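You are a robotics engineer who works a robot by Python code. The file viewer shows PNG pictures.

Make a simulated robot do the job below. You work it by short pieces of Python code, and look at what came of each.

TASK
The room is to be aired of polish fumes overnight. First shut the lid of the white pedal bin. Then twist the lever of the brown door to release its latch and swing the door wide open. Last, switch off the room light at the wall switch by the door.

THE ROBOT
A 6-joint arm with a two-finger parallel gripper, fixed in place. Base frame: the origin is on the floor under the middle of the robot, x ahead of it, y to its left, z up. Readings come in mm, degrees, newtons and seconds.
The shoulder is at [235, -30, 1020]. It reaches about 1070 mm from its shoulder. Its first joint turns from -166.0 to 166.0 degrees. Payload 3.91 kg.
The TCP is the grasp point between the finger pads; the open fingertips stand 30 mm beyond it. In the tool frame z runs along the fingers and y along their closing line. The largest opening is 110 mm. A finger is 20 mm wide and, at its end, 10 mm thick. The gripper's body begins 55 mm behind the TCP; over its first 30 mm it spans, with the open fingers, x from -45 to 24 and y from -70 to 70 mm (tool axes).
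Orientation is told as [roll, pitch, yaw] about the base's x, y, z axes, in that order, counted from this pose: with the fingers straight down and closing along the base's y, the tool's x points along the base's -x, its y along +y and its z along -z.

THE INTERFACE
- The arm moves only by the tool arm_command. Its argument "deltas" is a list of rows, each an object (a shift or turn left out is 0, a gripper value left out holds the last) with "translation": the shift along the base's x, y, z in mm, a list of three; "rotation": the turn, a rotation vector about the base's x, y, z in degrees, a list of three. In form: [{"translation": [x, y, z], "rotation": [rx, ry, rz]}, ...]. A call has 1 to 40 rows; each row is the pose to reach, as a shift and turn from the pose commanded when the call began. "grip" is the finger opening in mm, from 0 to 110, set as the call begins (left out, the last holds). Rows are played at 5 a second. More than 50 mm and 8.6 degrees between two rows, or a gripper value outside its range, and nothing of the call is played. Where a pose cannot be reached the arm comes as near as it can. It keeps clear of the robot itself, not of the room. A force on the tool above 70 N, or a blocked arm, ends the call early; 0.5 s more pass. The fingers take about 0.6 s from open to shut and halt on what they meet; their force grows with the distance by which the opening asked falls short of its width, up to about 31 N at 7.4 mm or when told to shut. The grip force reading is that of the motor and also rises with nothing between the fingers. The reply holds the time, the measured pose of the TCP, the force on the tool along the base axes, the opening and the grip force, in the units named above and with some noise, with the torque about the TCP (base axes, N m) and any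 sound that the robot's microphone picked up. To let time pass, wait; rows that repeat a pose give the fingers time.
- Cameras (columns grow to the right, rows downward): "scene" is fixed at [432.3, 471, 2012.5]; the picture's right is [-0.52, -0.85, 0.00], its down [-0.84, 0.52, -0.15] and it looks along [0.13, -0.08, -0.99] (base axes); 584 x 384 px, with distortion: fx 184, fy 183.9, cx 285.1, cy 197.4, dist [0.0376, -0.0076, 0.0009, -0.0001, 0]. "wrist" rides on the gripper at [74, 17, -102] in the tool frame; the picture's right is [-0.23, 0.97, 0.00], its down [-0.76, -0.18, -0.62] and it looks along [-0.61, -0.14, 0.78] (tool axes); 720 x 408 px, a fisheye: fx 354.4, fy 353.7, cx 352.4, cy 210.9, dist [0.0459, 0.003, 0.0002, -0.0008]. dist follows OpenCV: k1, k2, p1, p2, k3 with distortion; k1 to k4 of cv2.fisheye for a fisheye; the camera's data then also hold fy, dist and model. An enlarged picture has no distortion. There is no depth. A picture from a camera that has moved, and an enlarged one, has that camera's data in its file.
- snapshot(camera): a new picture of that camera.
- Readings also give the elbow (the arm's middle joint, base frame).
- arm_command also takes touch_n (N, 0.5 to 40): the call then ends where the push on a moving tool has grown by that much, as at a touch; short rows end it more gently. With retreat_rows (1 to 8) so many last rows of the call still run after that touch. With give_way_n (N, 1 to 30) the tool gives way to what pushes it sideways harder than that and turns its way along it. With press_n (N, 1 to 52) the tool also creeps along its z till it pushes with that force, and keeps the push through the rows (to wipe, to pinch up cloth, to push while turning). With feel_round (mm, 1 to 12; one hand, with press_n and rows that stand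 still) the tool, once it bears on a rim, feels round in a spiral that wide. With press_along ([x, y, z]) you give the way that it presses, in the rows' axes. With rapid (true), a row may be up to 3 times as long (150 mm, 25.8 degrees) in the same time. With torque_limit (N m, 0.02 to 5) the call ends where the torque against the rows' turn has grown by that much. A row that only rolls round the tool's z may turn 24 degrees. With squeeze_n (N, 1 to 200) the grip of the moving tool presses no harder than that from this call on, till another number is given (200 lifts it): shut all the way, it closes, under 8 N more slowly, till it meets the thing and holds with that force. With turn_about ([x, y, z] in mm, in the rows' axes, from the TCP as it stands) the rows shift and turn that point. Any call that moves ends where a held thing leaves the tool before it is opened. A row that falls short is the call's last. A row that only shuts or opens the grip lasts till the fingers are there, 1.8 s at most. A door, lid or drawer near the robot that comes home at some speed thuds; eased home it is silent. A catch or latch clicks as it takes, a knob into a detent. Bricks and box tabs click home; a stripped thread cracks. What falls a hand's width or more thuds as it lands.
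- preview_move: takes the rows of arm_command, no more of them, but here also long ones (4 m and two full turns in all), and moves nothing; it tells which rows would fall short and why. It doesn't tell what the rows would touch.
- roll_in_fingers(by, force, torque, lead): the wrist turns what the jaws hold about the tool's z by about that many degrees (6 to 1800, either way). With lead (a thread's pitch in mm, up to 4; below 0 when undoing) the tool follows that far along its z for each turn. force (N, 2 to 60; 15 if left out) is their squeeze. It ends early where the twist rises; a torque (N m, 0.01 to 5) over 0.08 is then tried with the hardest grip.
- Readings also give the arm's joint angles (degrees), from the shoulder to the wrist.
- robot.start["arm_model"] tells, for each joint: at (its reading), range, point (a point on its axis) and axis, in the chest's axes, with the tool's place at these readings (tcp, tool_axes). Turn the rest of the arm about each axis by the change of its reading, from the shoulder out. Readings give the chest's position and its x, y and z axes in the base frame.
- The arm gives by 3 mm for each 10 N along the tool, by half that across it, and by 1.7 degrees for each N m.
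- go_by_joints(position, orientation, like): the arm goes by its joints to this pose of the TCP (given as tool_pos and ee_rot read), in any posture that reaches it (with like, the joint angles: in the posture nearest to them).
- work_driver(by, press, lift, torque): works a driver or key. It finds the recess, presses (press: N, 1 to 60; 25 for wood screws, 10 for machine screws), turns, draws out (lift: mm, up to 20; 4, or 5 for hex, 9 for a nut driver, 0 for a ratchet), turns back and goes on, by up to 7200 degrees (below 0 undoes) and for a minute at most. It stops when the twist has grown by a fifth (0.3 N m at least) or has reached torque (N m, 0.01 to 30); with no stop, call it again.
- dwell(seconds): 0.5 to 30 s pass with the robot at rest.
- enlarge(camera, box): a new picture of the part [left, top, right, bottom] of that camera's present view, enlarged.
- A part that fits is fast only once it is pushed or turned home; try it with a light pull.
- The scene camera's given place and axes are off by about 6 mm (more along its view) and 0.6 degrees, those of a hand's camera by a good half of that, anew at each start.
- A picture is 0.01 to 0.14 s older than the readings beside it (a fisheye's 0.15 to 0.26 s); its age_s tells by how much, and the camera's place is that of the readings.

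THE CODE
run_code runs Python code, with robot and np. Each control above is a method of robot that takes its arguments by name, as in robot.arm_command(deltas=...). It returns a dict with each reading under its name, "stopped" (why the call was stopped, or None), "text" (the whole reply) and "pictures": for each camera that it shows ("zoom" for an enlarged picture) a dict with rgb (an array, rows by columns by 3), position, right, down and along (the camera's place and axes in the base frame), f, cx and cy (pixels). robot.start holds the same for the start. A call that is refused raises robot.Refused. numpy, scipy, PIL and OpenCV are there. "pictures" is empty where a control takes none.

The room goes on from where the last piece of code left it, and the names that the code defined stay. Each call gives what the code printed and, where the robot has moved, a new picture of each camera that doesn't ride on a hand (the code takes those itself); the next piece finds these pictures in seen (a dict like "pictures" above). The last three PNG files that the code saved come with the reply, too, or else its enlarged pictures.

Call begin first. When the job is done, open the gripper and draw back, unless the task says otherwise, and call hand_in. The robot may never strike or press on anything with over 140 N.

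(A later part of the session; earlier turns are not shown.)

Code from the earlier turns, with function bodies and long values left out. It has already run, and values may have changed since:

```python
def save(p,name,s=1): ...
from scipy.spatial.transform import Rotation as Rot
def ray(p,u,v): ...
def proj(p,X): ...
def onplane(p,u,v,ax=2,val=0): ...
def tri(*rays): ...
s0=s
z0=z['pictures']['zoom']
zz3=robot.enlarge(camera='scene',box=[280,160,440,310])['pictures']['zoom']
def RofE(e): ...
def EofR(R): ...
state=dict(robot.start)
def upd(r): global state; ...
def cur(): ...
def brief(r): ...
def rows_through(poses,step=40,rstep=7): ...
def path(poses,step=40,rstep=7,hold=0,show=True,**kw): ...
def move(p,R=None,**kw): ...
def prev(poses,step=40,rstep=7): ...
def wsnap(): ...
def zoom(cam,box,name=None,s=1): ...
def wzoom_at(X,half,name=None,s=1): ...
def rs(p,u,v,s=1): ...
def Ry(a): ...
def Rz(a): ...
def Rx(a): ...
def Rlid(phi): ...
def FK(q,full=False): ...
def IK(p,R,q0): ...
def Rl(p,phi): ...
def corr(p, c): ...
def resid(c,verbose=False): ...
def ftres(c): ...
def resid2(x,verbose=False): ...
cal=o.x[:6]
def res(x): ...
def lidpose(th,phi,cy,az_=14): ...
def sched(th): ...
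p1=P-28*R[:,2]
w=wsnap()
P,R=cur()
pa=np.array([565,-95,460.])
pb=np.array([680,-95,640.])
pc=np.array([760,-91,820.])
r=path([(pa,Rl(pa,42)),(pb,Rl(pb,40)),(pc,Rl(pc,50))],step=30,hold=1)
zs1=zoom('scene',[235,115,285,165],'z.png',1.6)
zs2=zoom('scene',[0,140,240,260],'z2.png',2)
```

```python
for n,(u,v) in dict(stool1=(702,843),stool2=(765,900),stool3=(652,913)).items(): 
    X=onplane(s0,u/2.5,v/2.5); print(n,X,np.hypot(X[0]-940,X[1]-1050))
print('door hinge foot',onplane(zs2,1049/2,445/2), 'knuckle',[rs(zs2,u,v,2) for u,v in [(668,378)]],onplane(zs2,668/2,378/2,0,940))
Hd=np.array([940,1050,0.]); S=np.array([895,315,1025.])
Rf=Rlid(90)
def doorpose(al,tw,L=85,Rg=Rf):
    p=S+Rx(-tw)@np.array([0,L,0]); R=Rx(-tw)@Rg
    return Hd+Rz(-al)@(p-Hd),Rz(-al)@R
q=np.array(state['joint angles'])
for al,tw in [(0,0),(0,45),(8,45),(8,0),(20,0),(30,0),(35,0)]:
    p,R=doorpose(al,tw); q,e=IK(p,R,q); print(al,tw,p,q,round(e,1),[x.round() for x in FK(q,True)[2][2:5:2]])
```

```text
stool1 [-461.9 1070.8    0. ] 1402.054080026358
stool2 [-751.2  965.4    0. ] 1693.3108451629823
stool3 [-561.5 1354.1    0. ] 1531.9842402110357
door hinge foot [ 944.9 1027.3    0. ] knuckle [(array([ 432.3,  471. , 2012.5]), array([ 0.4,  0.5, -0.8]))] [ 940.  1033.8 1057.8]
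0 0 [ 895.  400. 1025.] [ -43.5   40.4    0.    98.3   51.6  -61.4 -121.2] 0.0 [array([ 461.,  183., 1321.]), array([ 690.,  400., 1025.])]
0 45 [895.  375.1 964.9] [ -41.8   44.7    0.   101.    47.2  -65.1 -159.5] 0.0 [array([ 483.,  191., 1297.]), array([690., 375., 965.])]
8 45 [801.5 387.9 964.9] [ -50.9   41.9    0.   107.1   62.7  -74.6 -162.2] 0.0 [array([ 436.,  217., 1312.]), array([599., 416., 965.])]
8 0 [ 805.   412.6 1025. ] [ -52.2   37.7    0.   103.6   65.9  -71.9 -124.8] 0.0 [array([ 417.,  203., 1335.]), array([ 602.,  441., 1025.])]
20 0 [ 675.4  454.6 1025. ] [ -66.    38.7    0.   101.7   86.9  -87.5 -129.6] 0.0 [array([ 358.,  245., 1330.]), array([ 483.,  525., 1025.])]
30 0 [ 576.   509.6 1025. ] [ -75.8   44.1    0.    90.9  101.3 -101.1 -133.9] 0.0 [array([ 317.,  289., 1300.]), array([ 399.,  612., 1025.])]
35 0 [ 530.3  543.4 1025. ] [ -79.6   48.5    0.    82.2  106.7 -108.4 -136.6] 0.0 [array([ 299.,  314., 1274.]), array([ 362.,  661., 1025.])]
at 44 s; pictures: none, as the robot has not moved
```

```python
Rg=Rf@Rz(180); print(Rg)
p=np.array([760,300,1060.])
q,e=IK(p,Rg,[-40,30,0,110,50,-60,60]); print(q,e)
# first turn the hand over where it is, well off the wall
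P,R=cur()
pm=np.array([740,0,950.]); Rm=Rl(pm,70)
r=move(pm,Rm)
r=path([(pm,Rm@Rz(a)) for a in (60,120,180)],rstep=8); 
```

```text
[[ 0.  0.  1.]
 [ 1. -0.  0.]
 [ 0.  1. -0.]]
[-46.   21.7   0.  126.5  50.6 -68.6  66. ] 4.919856012438959e-06
t 45.1 pos [745.5, -25.8, 912.8] rot [-64.3, -0.2, 90.3] F [-0.3, 0.1, -0.4] T [0.01, -0.02, -0.02] w 65.8 gf 0.0 stop None
   q [-0.4, 19.8, 0.0, 146.7, 0.0, -50.9, -89.7] elbow [417.1, -29.5, 1409.8] {}
t 45.9 pos [745.8, -20.8, 921.0] rot [-64.3, -11.0, 86.2] F [-0.3, 0.0, -0.1] T [0.03, -0.01, 0.05] w 65.8 gf 0.0 stop None
   q [-0.7, 18.9, 0.0, 146.6, -0.9, -50.4, -77.7] elbow [409.9, -27.6, 1412.3] {}
at 46 s; pictures: scene
```

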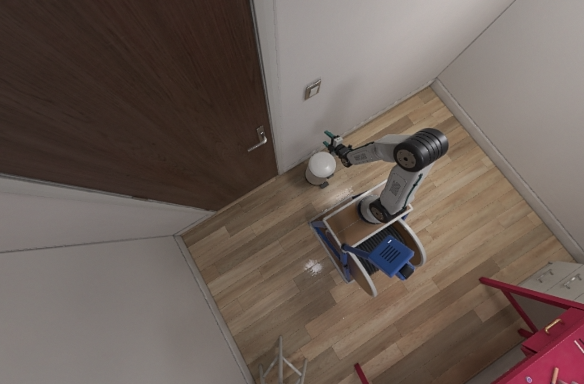

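```python
print(r['text'])
def brief(r):
    print('t',r['time'],'pos',r['tool_pos'],'rot',np.round(r['ee_rot'],1),'F',r['wrist_force'],'mean',r.get('mean force'),'T',r['ft_torque'],'w',r['gripper_width'],'gf',r['gripper_force'],'stop',r['stopped'])
    print('   q',r.get('joint angles'))
    known=('time','tool_pos','ee_rot','wrist_force','mean force','ft_torque','gripper_','joint','elbow','chest')
    for l in r['text'].split('\n'):
        if not l.startswith(known) and l!=r['stopped']: print('   >>',l)
pm=np.array([760,220,980.]); Rm=Rz(15)@Rlid(70)
prev([(pm,Rm)]+[(pm,Rm@Rz(a)) for a in (60,120,180)],step=60,rstep=20)
r=move(pm,Rm)
r=path([(pm,Rm@Rz(a)) for a in (60,120,180)],rstep=8)
```

```text
time: 45.9
tool_pos: [745.8, -20.8, 921.0]
ee_rot: [-64.3, -11.0, 86.2]
wrist_force: [-0.3, 0.0, -0.1]
ft_torque: [0.03, -0.01, 0.05]
gripper_width: 65.8
gripper_force: 0.0
joint angles: [-0.7, 18.9, 0.0, 146.6, -0.9, -50.4, -77.7]
elbow: [409.9, -27.6, 1412.3]
out of reach, approached as far as the arm can: row 2 (row 2: joint 3 at its end (1 is at the shoulder); short by 4.0 mm and 4.0 degrees)
joints allow a turn about the tool's z of: [250.0, -90.0]
chest position: [236.0, -0.1, 1019.9]
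chest axes: [[1.0, 0.0, -0.0001], [0.0, 1.0, 0.0], [0.0001, 0.0, 1.0]]
every row is in reach
t 47.9 pos [759.9, 223.3, 978.5] rot [-70.3   0.4 105.2] F [0.1, 0.4, -0.4] mean None T [-0.02, -0.01, 0.03] w 65.8 gf 0.0 stop None
   q [-30.9, 17.7, 0.0, 136.5, 21.1, -45.6, -100.1]
t 53.0 pos [761.4, 214.5, 979.5] rot [ 70.1   0.4 -75.2] F [-0.1, -0.4, -0.3] mean None T [0.01, 0.01, -0.01] w 65.8 gf 0.0 stop None
   q [-29.9, 17.4, 0.0, 136.8, 19.9, -45.4, 81.3]
at 53 s; pictures: scene
```

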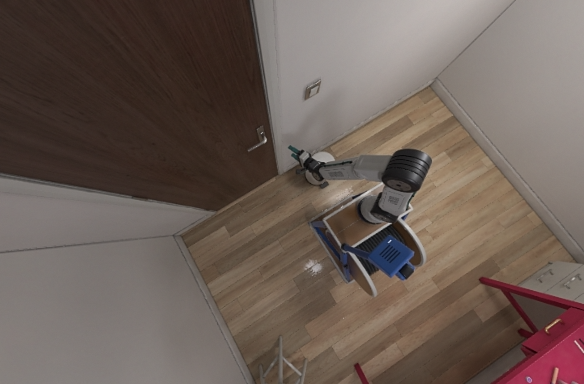

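```python
r=move([780,390,1080],Rg,hold=3,grip=80)
wE=wsnap(); save(wE,'w.png',1.5); zE=wzoom_at([910,350,1020],120,'z.png',1.5)
r=move([790,390,950],Rg,hold=3)
wF=wsnap(); zF=wzoom_at([910,350,1020],120,'z2.png',1.5)
```

```text
t 54.8 pos [781.5, 393.3, 1079.5] rot [ 89.8  -0.3 -90. ] F [-0.5, 0.6, -0.6] mean [0.1, 0.61, 0.03] T [0.01, 0.0, 0.02] w 79.6 gf 0.0 stop None
   q [-51.0, 27.4, 0.0, 112.5, 58.3, -66.0, 56.4]
t 56.3 pos [791.0, 386.6, 949.9] rot [ 90.2   0.2 -90. ] F [0.2, -0.3, 0.7] mean [0.27, 0.4, -0.19] T [0.03, 0.02, 0.01] w 79.6 gf 0.1 stop None
   q [-50.0, 41.3, 0.0, 112.1, 53.0, -73.4, 69.1]
at 56 s; pictures: scene, w.png, z.png, z2.png
```

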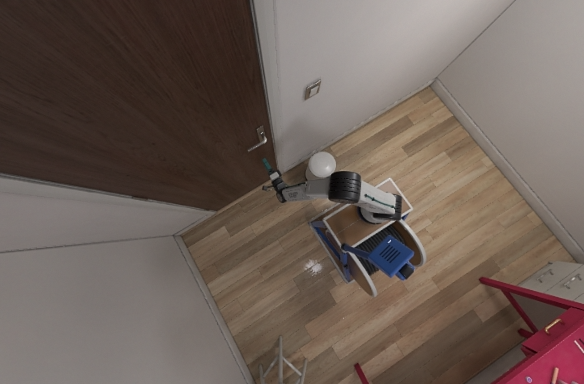

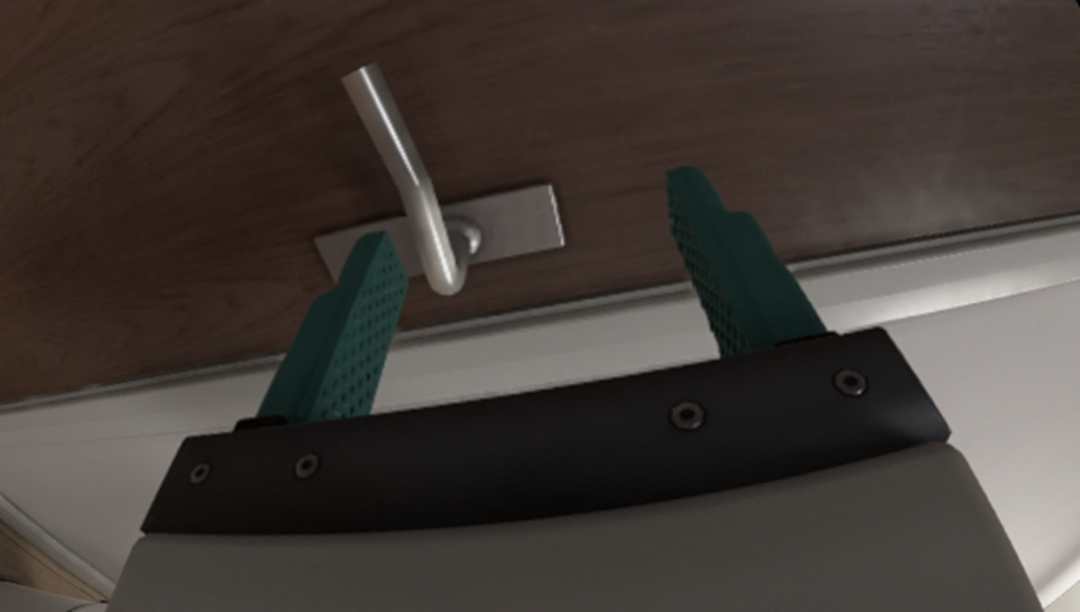

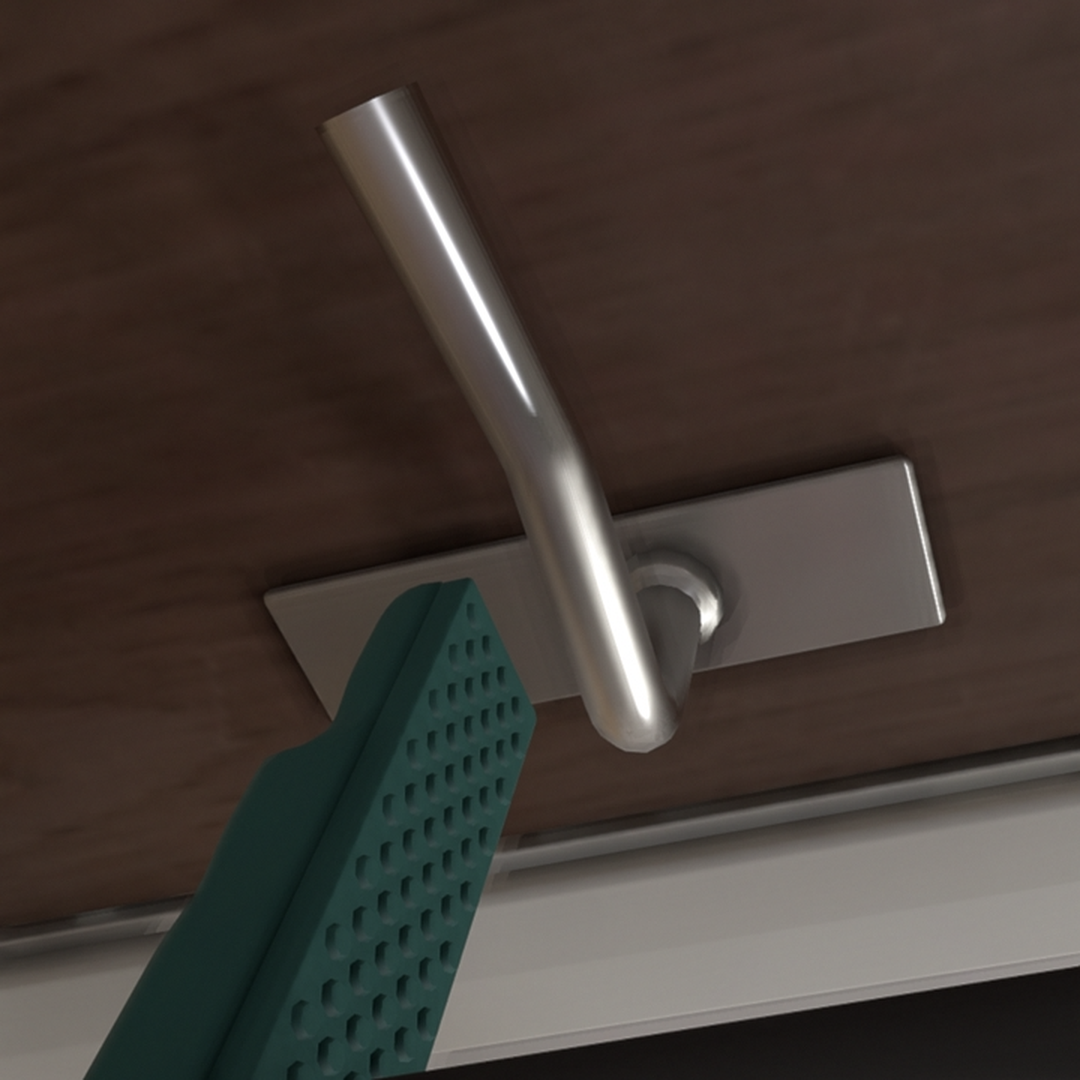

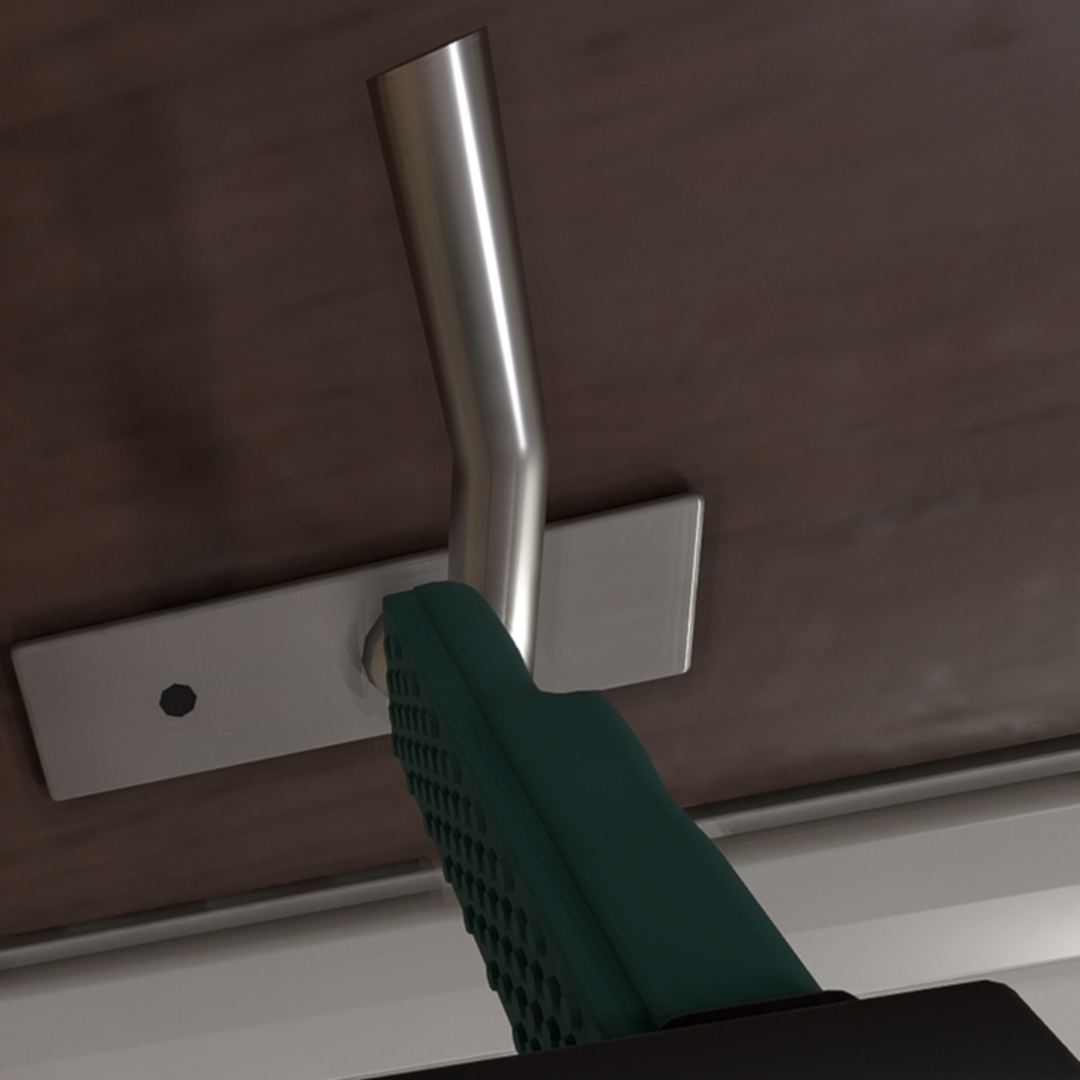

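```python
cE,cF=corr(zE,cal),corr(zF,cal)
print('end',tri(rs(cE,367,105,1.5),rs(cF,427,53,1.5)),tri(rs(cE,367,105,1.5),rs(cF,427,53,1.5),rs(zs1,319,435,1.6)))
print('bend',tri(rs(cE,541,457,1.5),rs(cF,501,457,1.5)))
print('plate top hinge side',tri(rs(cE,905,459,1.5),rs(cF,700,496,1.5)))
print('plate top latch side',tri(rs(cE,943,623,1.5),rs(cF,688,672,1.5)))
print('plate bot hinge side',tri(rs(cE,265,597,1.5),rs(cF,13,650,1.5)))
X,_=tri(rs(cE,905,459,1.5),rs(cF,700,496,1.5)); xp=X[0]
def pl(p,u,v,s_,ax,val):
    o,d=rs(p,u,v,s_); return o+d*(val-o[ax])/d[ax]
print('rose centre',pl(cE,663,607,1.5,0,xp-4), 'keyhole',pl(cF,178,700,1.5,0,xp))
Xe,_=tri(rs(cE,367,105,1.5),rs(cF,427,53,1.5))
print('elbow',pl(cE,637,710,1.5,0,Xe[0]), 'dia',np.linalg.norm(pl(cF,367,80,1.5,0,Xe[0])-pl(cF,486,28,1.5,0,Xe[0])))
print('door edge',pl(cE,800,783,1.5,0,xp+5),pl(cF,200,900,1.5,0,xp+5))
print('scene plate', pl(zs1,421,177,1.6,0,xp),pl(zs1,500,129,1.6,0,xp))
```

```text
end (array([ 899. ,  438.3, 1016.7]), [0.6, 0.6]) (array([ 900.3,  435.4, 1016.6]), [2.2, 3.4, 5.5])
bend (array([ 892.1,  383.8, 1023.8]), [0.3, 0.3])
plate top hinge side (array([ 947.1,  345. , 1078.1]), [0.4, 0.4])
plate top latch side (array([ 946.6,  304.9, 1078.4]), [0.4, 0.4])
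plate bot hinge side (array([948. , 344.9, 932.3]), [0.5, 0.5])
rose centre [ 943.1  324.4 1019.5] keyhole [947.1 325.1 966. ]
elbow [ 899.   327.5 1020.4] dia 16.25026279093183
door edge [ 952.1  263.5 1034.4] [952.1 264.1 961.5]
scene plate [ 947.1  336.  1084.6] [ 947.1  295.8 1086.9]
at 56 s; pictures: none, as the robot has not moved
```

```python
Rgr=Rx(-7)@Rg
G=np.array([900,411,1020.5])
r=move([835,411,1020.5],Rgr,hold=3,grip=56,step=25)
zG=wzoom_at([905,380,1020],130,'z.png',1.5)
cG=corr(zG,cal)
print(proj(cG,[[899,438.3,1016.7],[892,384,1024],[897,325,1019]])*1.5)
P,R=cur(); print(P)
```

```text
t 57.9 pos [834.0, 408.7, 1022.0] rot [ 90.   -7.1 -90.1] F [0.9, 0.0, 0.4] mean [0.16, 0.07, -0.06] T [0.0, 0.02, 0.01] w 55.6 gf 0.0 stop None
   q [-48.2, 37.4, 0.0, 104.7, 54.8, -66.0, 52.8]
[[475.7 186.9]
 [577.  582.7]
 [579.2 852.5]]
[ 834.   408.7 1022. ]
at 58 s; pictures: scene, z.png
```

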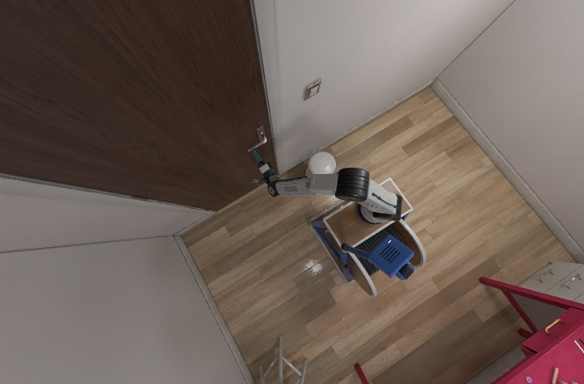

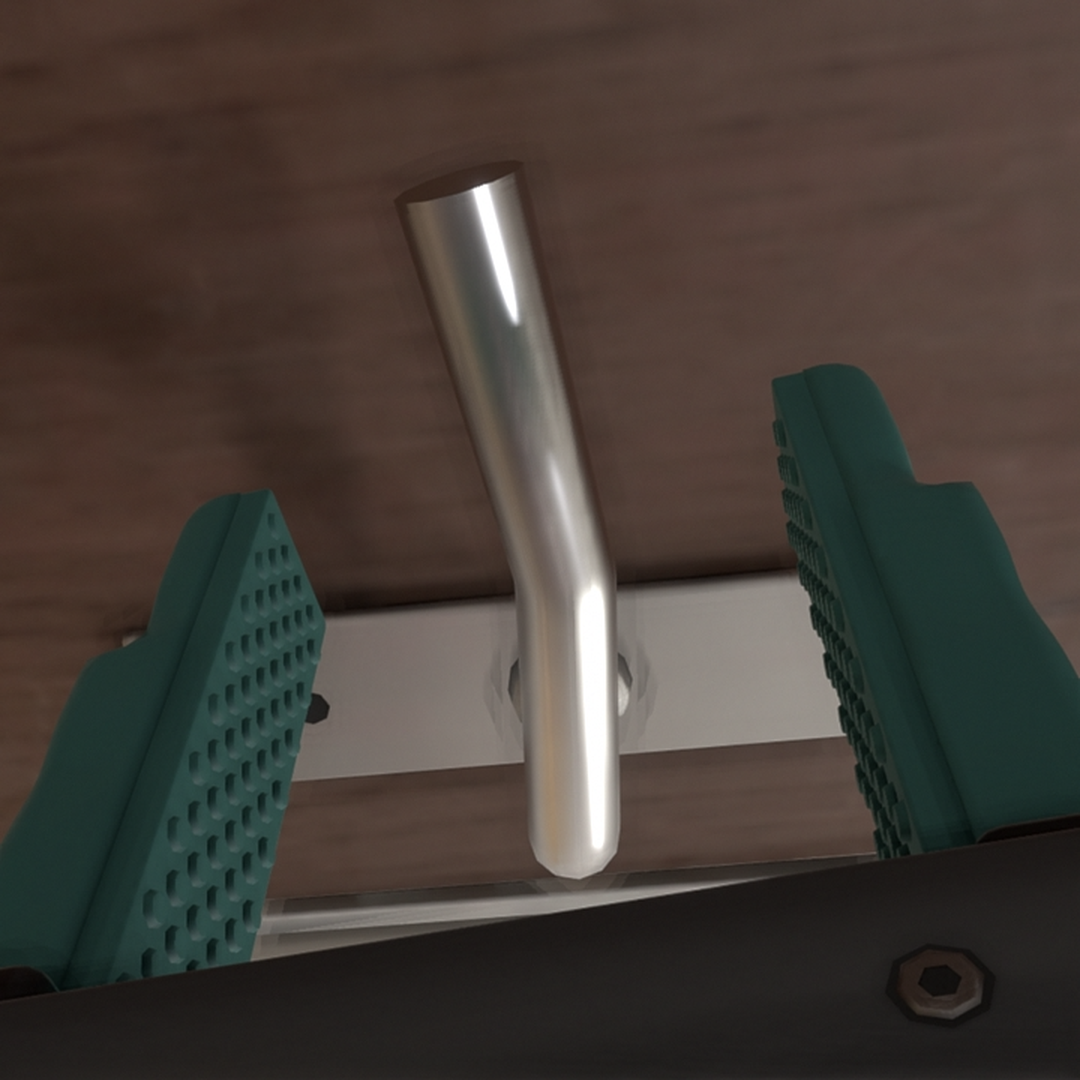

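```python
print('end',tri(rs(cE,367,105,1.5),rs(cF,427,53,1.5),rs(cG,459,182,1.5)))
print('bend',tri(rs(cE,541,457,1.5),rs(cF,501,457,1.5),rs(cG,566,590,1.5)))
r=move([900,411,1019.5],Rgr,hold=2,step=10,touch_n=5)
w=wsnap(); save(w,'w0.png',1.2)
if not r['stopped']:
    P,R=cur(); r=move(P,R,grip=0,hold=5)
w=wsnap(); save(w,'w.png',1.2)
```

```text
end (array([ 899.3,  438.6, 1016. ]), [1.1, 0.8, 1.4])
bend (array([ 891.4,  383.8, 1023.3]), [0.7, 0.6, 1.1])
t 61.1 pos [898.7, 415.0, 1018.9] rot [ 90.   -7.1 -90.1] F [-0.6, 0.4, -0.5] mean [0.36, -0.16, -0.33] T [-0.02, -0.01, -0.01] w 55.6 gf 0.0 stop None
   q [-44.1, 42.3, 0.0, 95.7, 52.5, -61.4, 50.9]
t 63.3 pos [898.8, 415.2, 1019.4] rot [ 90.1  -7.7 -90.1] F [-0.3, -1.0, 1.6] mean [-0.17, -0.06, 1.86] T [-0.31, -0.02, 0.04] w 15.6 gf 30.5 stop None
   q [-44.1, 42.3, 0.0, 95.6, 52.5, -61.3, 50.2]
at 63 s; pictures: scene, w0.png, w.png
```

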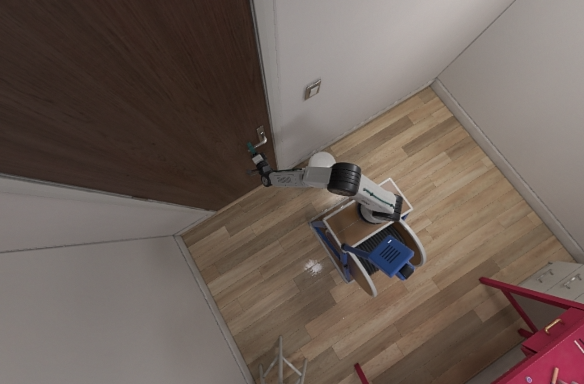

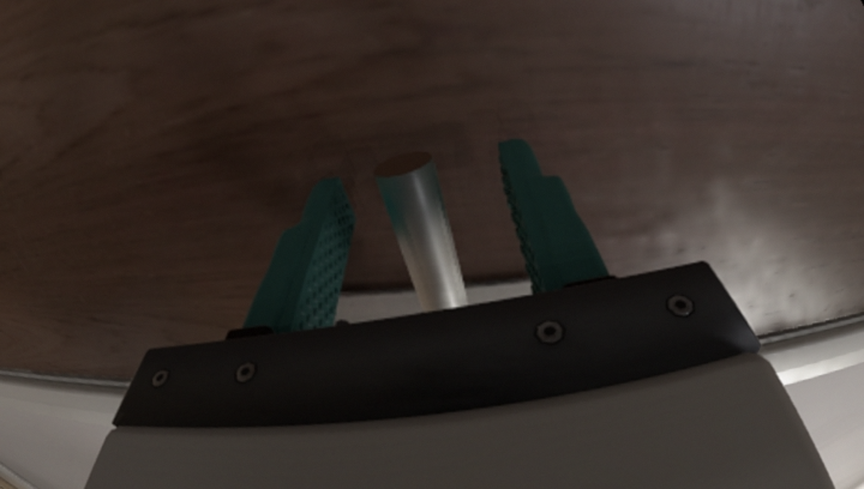

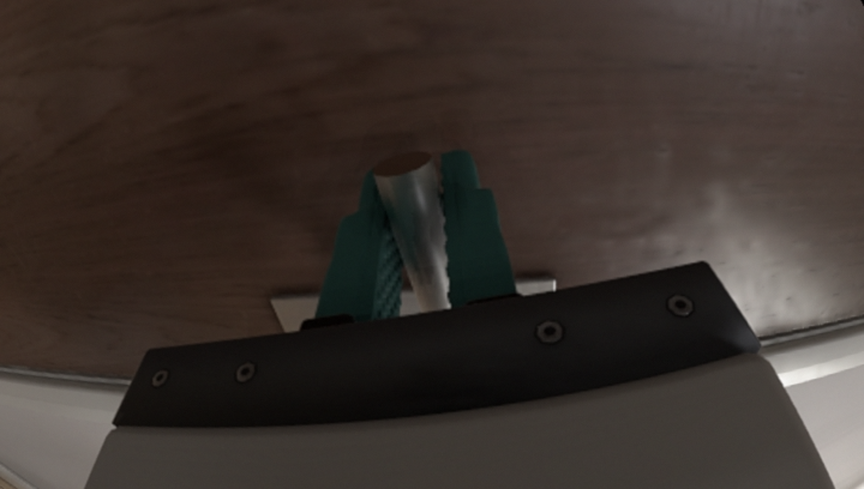

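```python
S=np.array([898.8,325,1019.5]); Gp,GR=cur(); Hd=np.array([944,1046,0.])
def dpose(al,tw):
    p=S+Rx(-tw)@(Gp-S); R=Rx(-tw)@GR
    return Hd+Rz(-al)@(p-Hd),Rz(-al)@R
def relpath(p0R0,poses,hold=0,**kw):
    p0,Rr0=p0R0
    rows=[dict(translation=(p-p0).tolist(),rotation=Rot.from_matrix(R@Rr0.T).as_rotvec(degrees=True).tolist()) for p,R in poses]
    rows+=[rows[-1]]*hold
    r=upd(robot.arm_command(deltas=rows,**kw)); brief(r); return r
def lever_info(r):
    P,R=cur(); F=np.array(r.get('mean force',r['wrist_force'])); T=np.array(r['ft_torque'])
    d=P-S; tw=-np.degrees(np.arctan2(d[2],d[1]))
    print('   twist',round(tw,1),'rad',round(np.hypot(d[1],d[2]),1),'torque about spindle',round(np.cross(d,F)[0]/1000+T[0],2),'radial F',round((F[1]*d[1]+F[2]*d[2])/np.hypot(d[1],d[2]),1))
    return np.cross(d,F)[0]/1000+T[0]
tw=0
for t1 in (10,20,28):
    r=relpath(dpose(0,tw),[dpose(0,t) for t in np.linspace(tw,t1,5)[1:]],hold=3); tw=t1
    M=lever_info(r)
    if r['stopped'] or np.linalg.norm(r['wrist_force'])>28: break
w=wsnap(); save(w,'w.png',1.2); zoom('scene',[235,115,295,175],'z.png',1.5);
```

```text
t 64.8 pos [899.0, 413.8, 1003.5] rot [ 90.  -17.4 -90.1] F [0.8, 1.5, 3.6] mean [0.79, 1.14, 3.49] T [-0.15, -0.06, 0.03] w 15.6 gf 30.7 stop None
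   q [-44.0, 43.5, 0.0, 95.8, 52.0, -62.1, 41.7]
   twist 10.2 rad 90.2 torque about spindle 0.18 radial F 0.5
t 66.3 pos [898.3, 409.1, 988.9] rot [ 90.1 -27.4 -89.9] F [-0.3, -0.8, 4.2] mean [-0.14, -0.73, 4.05] T [-0.08, 0.11, 0.22] w 15.6 gf 31.1 stop None
   q [-43.7, 44.6, 0.0, 96.4, 50.7, -63.0, 33.4]
   twist 20.0 rad 89.5 torque about spindle 0.24 radial F -2.1
t 67.8 pos [897.3, 403.6, 976.4] rot [ 90.  -35.3 -89.9] F [1.1, 1.0, 4.5] mean [0.45, 0.93, 4.27] T [-0.1, -0.13, 0.03] w 15.6 gf 30.9 stop None
   q [-43.5, 45.3, 0.0, 97.0, 50.0, -63.6, 26.8]
   twist 28.7 rad 89.6 torque about spindle 0.28 radial F -1.2
at 68 s; pictures: scene, w.png, z.png
```

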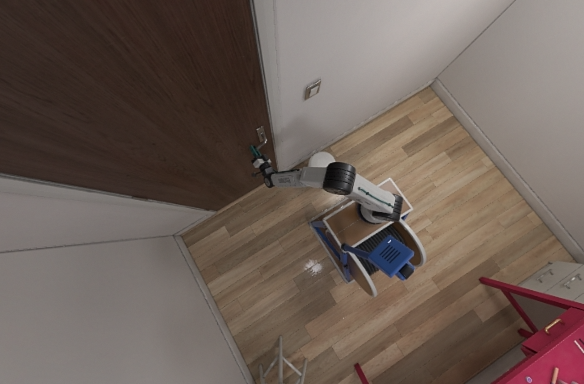

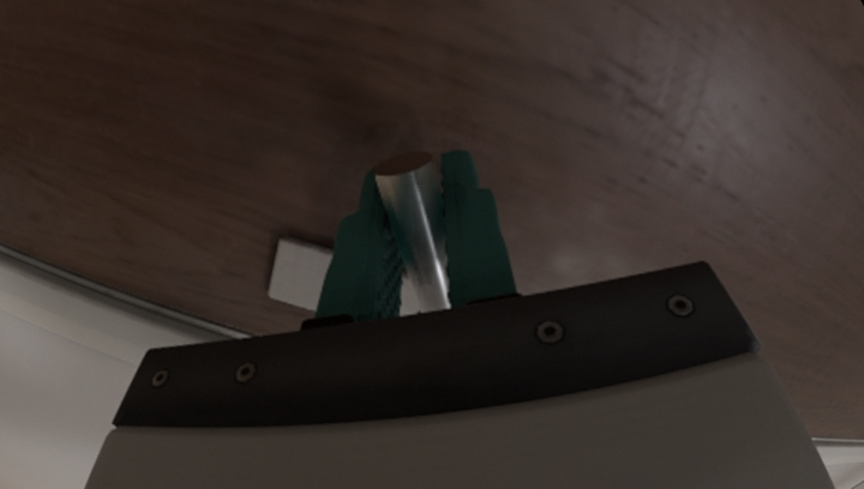

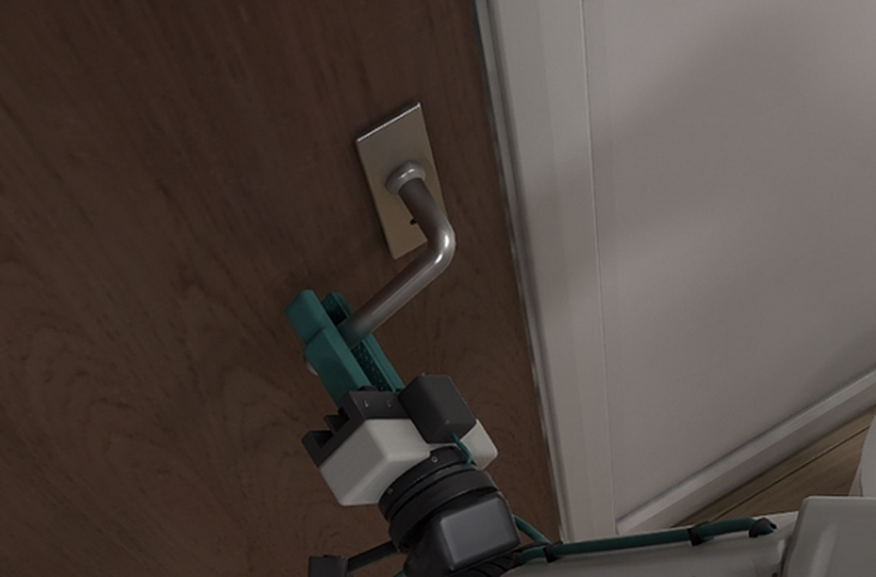

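```python
for t1 in (31,34,37,40,43,46,49,52):
    r=relpath(dpose(0,tw),[dpose(0,t) for t in np.linspace(tw,t1,3)[1:]],hold=3); tw=t1
    M=lever_info(r)
    if r['stopped'] or M>0.65: break
print(tw)
w=wsnap(); save(w,'w.png',1.2); zoom('scene',[235,115,295,175],'z.png',1.5);
```

```text
t 68.9 pos [897.3, 401.2, 973.3] rot [ 90.  -38.4 -89.9] F [-1.0, -0.2, 4.9] mean [-0.73, -0.13, 4.54] T [-0.07, -0.04, 0.08] w 15.6 gf 31.3 stop None
   q [-43.3, 45.7, 0.0, 97.3, 49.6, -63.9, 24.3]
   twist 31.2 rad 89.1 torque about spindle 0.27 radial F -2.5
t 70.0 pos [898.5, 399.0, 969.8] rot [ 90.  -41.1 -89.9] F [-1.7, 0.0, 3.3] mean [-0.56, 1.01, 3.26] T [-0.08, 0.26, 0.17] w 15.6 gf 31.1 stop None
   q [-43.0, 45.9, 0.0, 97.4, 49.1, -64.0, 22.0]
   twist 33.9 rad 89.1 torque about spindle 0.21 radial F -1.0
t 71.1 pos [898.6, 396.6, 964.7] rot [ 90.1 -44.2 -89.8] F [-2.7, 0.1, 3.9] mean [-1.28, 0.7, 3.18] T [-0.02, 0.2, -0.05] w 15.6 gf 31.0 stop None
   q [-42.8, 46.2, 0.0, 97.7, 48.6, -64.3, 19.5]
   twist 37.4 rad 90.2 torque about spindle 0.25 radial F -1.4
t 72.2 pos [900.1, 394.0, 961.6] rot [ 90.  -47.  -89.8] F [-0.7, -0.8, 4.2] mean [-1.61, -0.76, 4.47] T [0.05, 0.05, 0.08] w 15.6 gf 31.0 stop None
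   q [-42.6, 46.4, 0.0, 98.0, 48.2, -64.5, 17.3]
   twist 40.0 rad 90.1 torque about spindle 0.31 radial F -3.5
t 73.3 pos [898.9, 392.3, 960.5] rot [ 90.1 -48.8 -89.8] F [1.1, 6.4, 8.7] mean [0.78, 5.19, 8.24] T [0.61, -0.07, -0.05] w 15.6 gf 31.0 stop None
   q [-42.5, 46.4, 0.0, 98.2, 48.0, -64.6, 15.7]
   twist 41.2 rad 89.5 torque about spindle 1.47 radial F -1.5
43
at 73 s; pictures: scene, w.png, z.png
```

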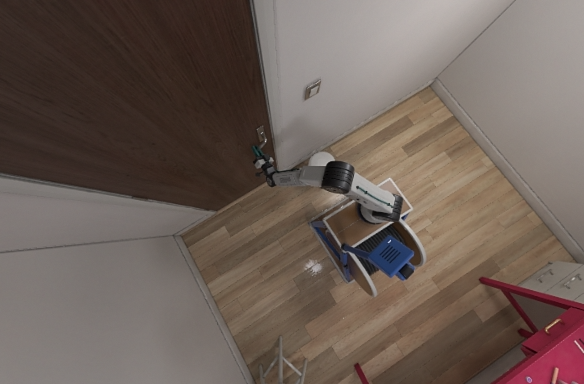

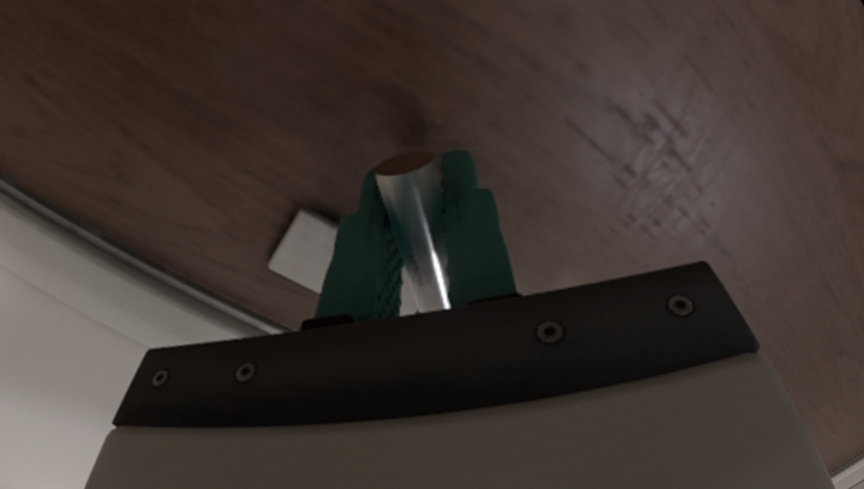

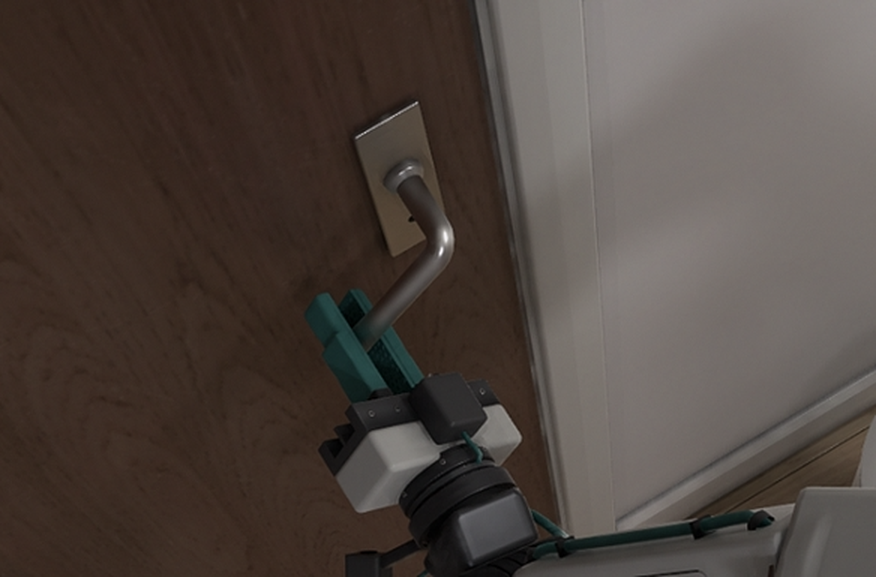

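```python
r=relpath(dpose(0,tw),[dpose(0,40.5)],hold=1); tw=40.5
r=relpath(dpose(0,tw),[dpose(a,tw) for a in np.r_[0.2,0.5,np.arange(1,8.1,.5)]],hold=3,touch_n=20); al=8
print(dpose(al,tw)[0])
w=wsnap(); save(w,'w.png',1.2); zoom('scene',[225,105,315,195],'z.png',1.5);
```

```text
t 73.9 pos [900.2, 393.5, 960.5] rot [ 90.2 -47.8 -89.7] F [-2.7, -0.1, 5.0] mean None T [-0.12, 0.09, -0.02] w 15.6 gf 31.2 stop None
   q [-42.6, 46.4, 0.0, 98.0, 48.1, -64.6, 16.6]
t 78.5 pos [808.2, 405.7, 961.7] rot [ 89.9 -47.7 -97.8] F [-0.7, 3.3, 2.0] mean [0.17, 3.28, 1.3] T [0.02, 0.03, -0.06] w 15.6 gf 30.7 stop None
   q [-51.4, 43.8, 0.0, 103.6, 63.5, -74.0, 13.6]
[808.4 406.2 960.8]
at 79 s; pictures: scene, w.png, z.png
```

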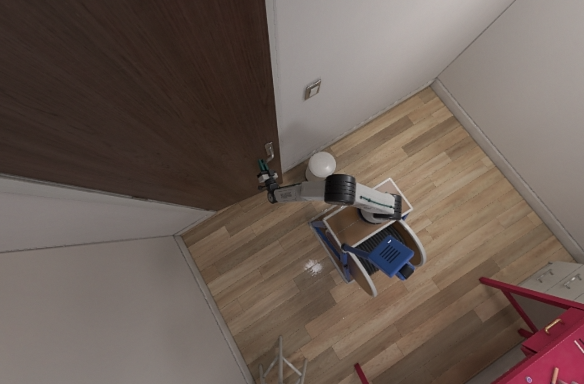

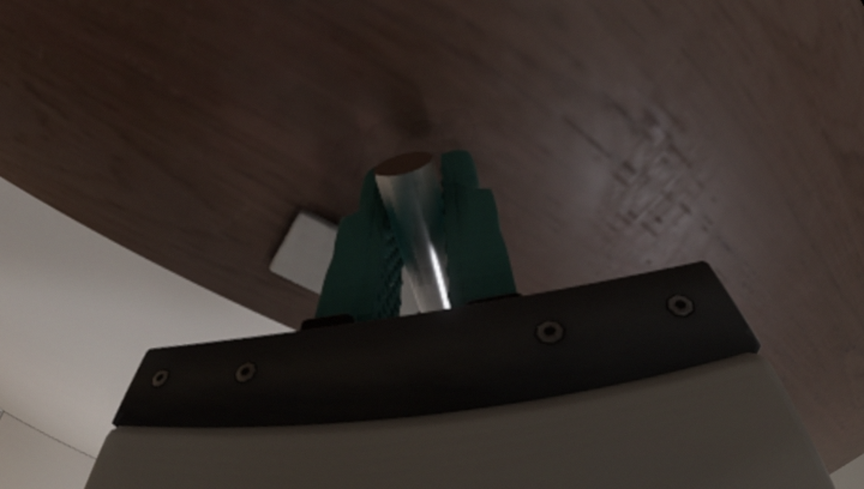

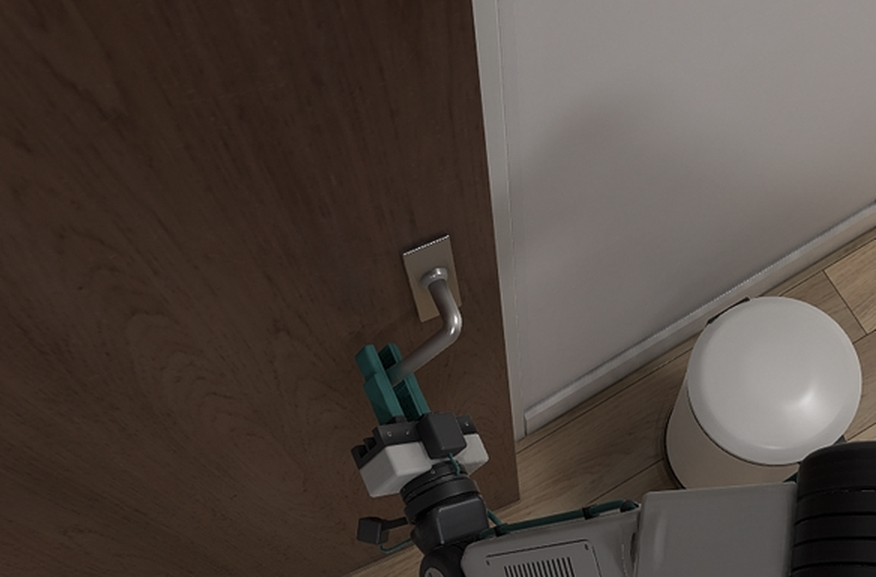

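```python
r=relpath(dpose(al,tw),[dpose(al,t) for t in np.linspace(tw,1,13)[1:]],hold=2); tw=1
for a1 in (15,22,30):
    r=relpath(dpose(al,tw),[dpose(a,tw) for a in np.linspace(al,a1,9)[1:]],hold=3,touch_n=18)
    if r['stopped']: break
    al=a1; print('   nominal',dpose(al,tw)[0])
    if np.linalg.norm(r['mean force'])>14: break
w=wsnap(); save(w,'w.png',1.2); zoom('scene',[200,120,380,300],'z.png',1.5);
```

```text
t 81.5 pos [810.3, 427.1, 1019.2] rot [ 90.2  -8.8 -98.1] F [-1.4, -2.5, 4.4] mean [-0.22, -1.34, 4.97] T [-0.39, 0.0, 0.0] w 15.6 gf 31.6 stop None
   q [-52.5, 40.0, 0.0, 100.6, 66.4, -72.0, 45.7]
t 85.3 pos [737.7, 448.8, 1018.6] rot [  90.2   -8.5 -105. ] F [1.0, 5.2, 1.0] mean [0.89, 4.89, 2.08] T [-0.1, -0.06, -0.06] w 15.6 gf 31.1 stop None
   q [-60.2, 39.8, 0.0, 100.7, 78.3, -80.8, 43.1]
   nominal [ 737.1  448.4 1017.8]
t 89.2 pos [666.9, 479.5, 1016.6] rot [  90.1   -8.7 -111.9] F [1.4, 4.9, 4.9] mean [1.72, 5.21, 5.28] T [-0.37, -0.03, -0.1] w 15.6 gf 31.1 stop None
   q [-67.7, 41.9, 0.0, 96.8, 89.6, -89.8, 39.8]
   nominal [ 665.8  478.1 1017.8]
t 93.5 pos [590.9, 524.3, 1018.8] rot [  90.1   -8.9 -120. ] F [2.9, 4.9, 5.2] mean [2.86, 4.94, 5.36] T [-0.35, 0.25, -0.12] w 15.6 gf 30.9 stop None
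   q [-74.8, 46.6, 0.0, 87.2, 100.3, -100.7, 35.9]
   nominal [ 589.4  522.3 1017.8]
at 94 s; pictures: scene, w.png, z.png
```

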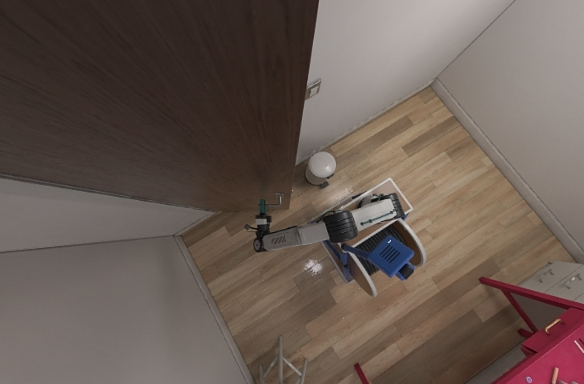

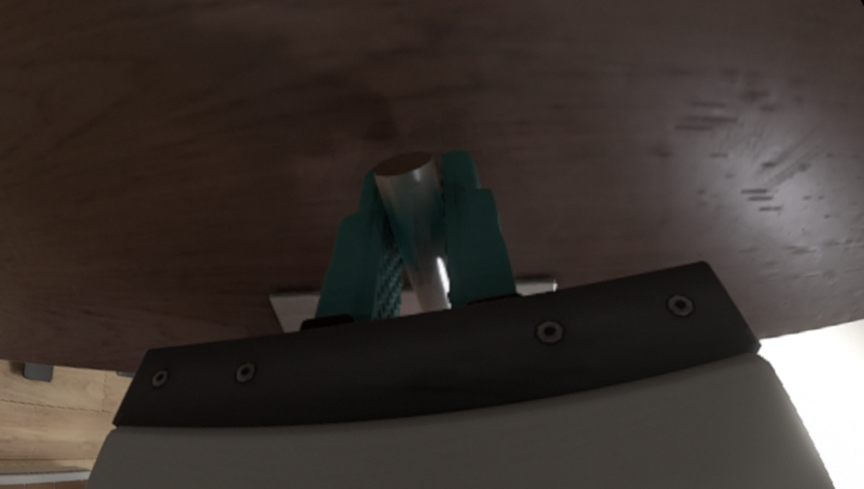

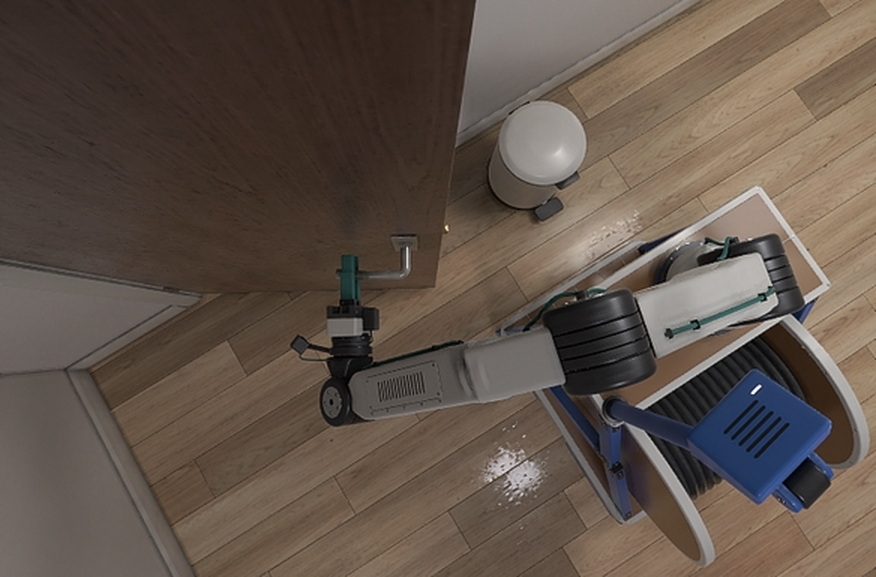

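```python
P,R=cur()
r=move(P,R,grip=50,hold=4)
r=move(P-60*R[:,2],R,step=12,hold=2)
w=wsnap(); save(w,'w.png',1.2)
def boxd(X,lo,hi): 
    return np.linalg.norm(np.maximum(np.maximum(lo-X,X-hi),0),axis=-1)
def body(q):
    p,R,pts=FK(q,True); B=[]
    for a,b,rad in [(pts[1],pts[2],80),(pts[2],pts[3],80),(pts[3],pts[4],62),(pts[4],p-R[:,2]*110,55)]:
        for t in np.linspace(0,1,7): B.append((a+(b-a)*t,rad))
    for x in(-45,24):
        for y in(-70,70):
            for z in(-55,-110): B.append((p+R@np.array([x,y,z]),3))
    B.append((p+R@np.array([80,17,-108]),30))
    B.append((p+R@np.array([0,0,20]),14))
    return np.array([b[0] for b in B]),np.array([b[1] for b in B])
def clear(q,al,tip=True):
    X,rad=body(q)
    if not tip: X,rad=X[:-1],rad[:-1]
    L=(X-Hd)@Rz(-al)+Hd
    d=boxd(L,np.array([952,250,0]),np.array([997,1046,2100]))-rad
    l=boxd(L,np.array([885,312,1005]),np.array([1062,442,1035]))-rad
    wl=935-X[:,0]-rad
    return round(d.min()),round(l.min()),round(wl.min())
def pushpose(al,gap=0,z=1130,rr=720):
    hd=np.interp(al,[30,90],[118,91]); R=Rz(hd)@Rg
    tip=Hd+Rz(-al)@np.array([50+gap,-rr,0])+[0,0,z]
    return tip-30*R[:,2],R
q=np.array([-25,30,0,110,-90,-90,135.])
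for a in (30,40,50,60,70,80,90,94):
    p,R=pushpose(a); q,e=IK(p,R,q); print(a,p,q,round(e,1),clear(q,a,False))
qpre,_=IK(*pushpose(30,70),[-25,30,0,110,-90,-90,135.]); print(qpre)
qa=np.array(state['joint angles'])
Q=[qa,np.array([-86,30,0,112,100,-95,30.]),np.array([-86,5,0,140,90,-85,30.]),np.array([-18,5,0,140,90,-85,30.]),np.array([-12,5,0,140,0,-30,90.]),np.array([-8,15,0,125,-85,-85,125.]),qpre]
for a,b in zip(Q[:-1],Q[1:]):
    print(FK(b)[0],np.min([clear(a+(b-a)*t,30) for t in np.linspace(0,1,21)],0))
```

```text
t 95.5 pos [590.9, 524.5, 1018.4] rot [  90.1   -9.  -120. ] F [-0.6, 0.0, -0.8] mean [-0.14, -0.11, 0.25] T [-0.05, -0.01, -0.01] w 49.7 gf 0.1 stop None
   q [-74.8, 46.7, 0.0, 87.2, 100.3, -100.7, 35.8]
t 97.2 pos [535.9, 553.5, 1015.7] rot [  90.2   -8.2 -120.1] F [-0.9, 0.6, -1.1] mean [-0.28, 0.51, 0.46] T [-0.01, 0.02, 0.02] w 49.7 gf 0.2 stop None
   q [-79.7, 48.6, 0.0, 83.5, 103.4, -104.6, 35.7]
30 [ 641.4  371.  1130. ] [-23.7  23.4   0.  110.4 -93.  -93.1 136.1] 0.0 (53, 34, 135)
40 [ 531.5  434.8 1130. ] [-36.3  15.1   0.  123.4 -80.4 -81.6 130.8] 0.0 (59, 35, 260)
50 [ 434.4  516.5 1130. ] [-53.1  12.3   0.  127.5 -62.7 -68.8 125.1] 0.0 (65, 34, 372)
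60 [ 353.   613.7 1130. ] [-69.3  15.9   0.  122.1 -43.5 -56.9 117.4] 0.0 (69, 33, 469)
70 [ 289.7  723.2 1130. ] [-80.8  24.6   0.  108.6 -27.  -46.4 109.3] 0.0 (74, 31, 548)
80 [ 246.5  841.9 1130. ] [-87.4  36.8   0.   87.7 -14.1 -35.3 101.6] 0.0 (77, 29, 600)
90 [ 224.5  966.  1130. ] [-90.6  54.2   0.   55.8  -1.3 -20.   91.2] 0.0 (78, 27, 619)
94 [ 222.8 1016.4 1130. ] [-90.7  66.2   0.   32.6  -2.2  -8.9  92.2] 0.0 (75, 25, 619)
[-18.2  28.1   0.  102.6 -96.4 -97.4 138.8]
[ 472.2  464.  1050.4] [ 79  12 366]
[ 465.5  324.4 1101.5] [ 51  27 429]
[ 650.6 -110.2 1101.5] [ 14  84 219]
[ 769.1   83.3 1029.5] [171 186 116]
[ 687.4  238.8 1119.4] [105 111 108]
[ 702.  336. 1130.] [61 81 75]
at 97 s; pictures: scene, w.png
```

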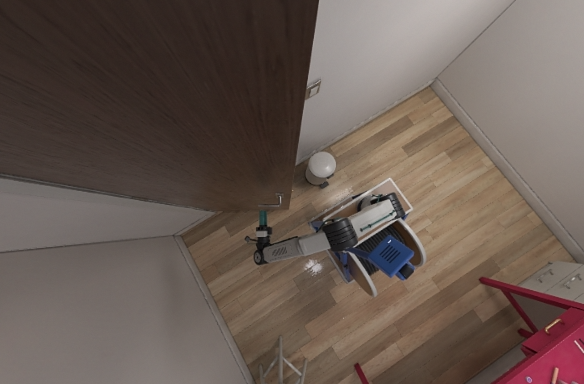

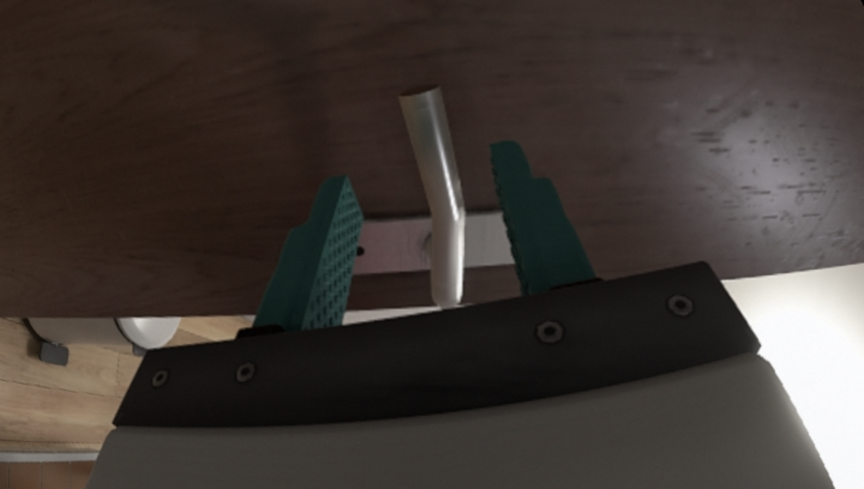

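```python
print('mast foot',pl(zz3,513,450,2,2,870),'head at z1300',pl(zz3,745,480,2,2,1300),pl(zz3,735,388,2,2,1300))
Q=[qa,np.array([-86,38,0,98,102,-100,33.]),np.array([-86,-8,0,141,90,-85,30.]),np.array([-18,-8,0,141,90,-85,30.]),np.array([-12,0,0,140,0,-30,90.]),np.array([-8,15,0,125,-85,-85,125.]),qpre]
for a,b in zip(Q[:-1],Q[1:]):
    print(FK(b)[0],FK(b,True)[2][2:5:2],np.min([clear(a+(b-a)*t,30) for t in np.linspace(0,1,21)],0))
def jposes(Q,dq=6):
    out=[]
    for a,b in zip(Q[:-1],Q[1:]):
        n=int(np.ceil(np.abs(b-a).max()/dq))
        out+=[FK(a+(b-a)*t) for t in np.linspace(0,1,n+1)[1:]]
    return out
_=prev(jposes(Q,15),step=300,rstep=40)
```

```text
mast foot [134. 233. 870.] head at z1300 [ 141.   191.8 1300. ] [ 197.5  159.2 1300. ]
[ 472.9  525.7 1049.1] [array([ 256.7,  266.5, 1333.3]), array([ 279.7,  594.2, 1052.7])] [ 79  12 366]
[ 463.3  291.9 1176.3] [array([ 234.7,  -48.8, 1451.5]), array([ 258.6,  293. , 1188.5])] [ 51  56 428]
[ 619.7 -120.2 1176.3] [array([ 218.1,  -35.9, 1451.5]), array([ 544.1,   69.9, 1188.5])] [ 45 166 249]
[ 766.3   82.7 1077. ] [array([ 276.5,  -21.5, 1450. ]), array([ 577.9,   42.6, 1147.1])] [170 202 127]
[ 687.4  238.8 1119.4] [array([ 385.8,   -9.1, 1424.6]), array([ 690.9,   33.8, 1121.7])] [105 111 113]
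[ 702.  336. 1130.] [array([ 463.3,   44.7, 1379.6]), array([ 798.3,  155. , 1130. ])] [61 81 75]
would fall short: row 1, 2, 3, 4, 5, 6, 7, 8, 9, 10, 11, 12, 13, 14, 15, 16, 17, 18, 19, 20, 21, 22, 23, 24 (row 1: the arm would meet the robot's body; short by 23.0 mm and 4.0 degrees; another posture of the arm reaches the last pose)
at 97 s; pictures: scene
```

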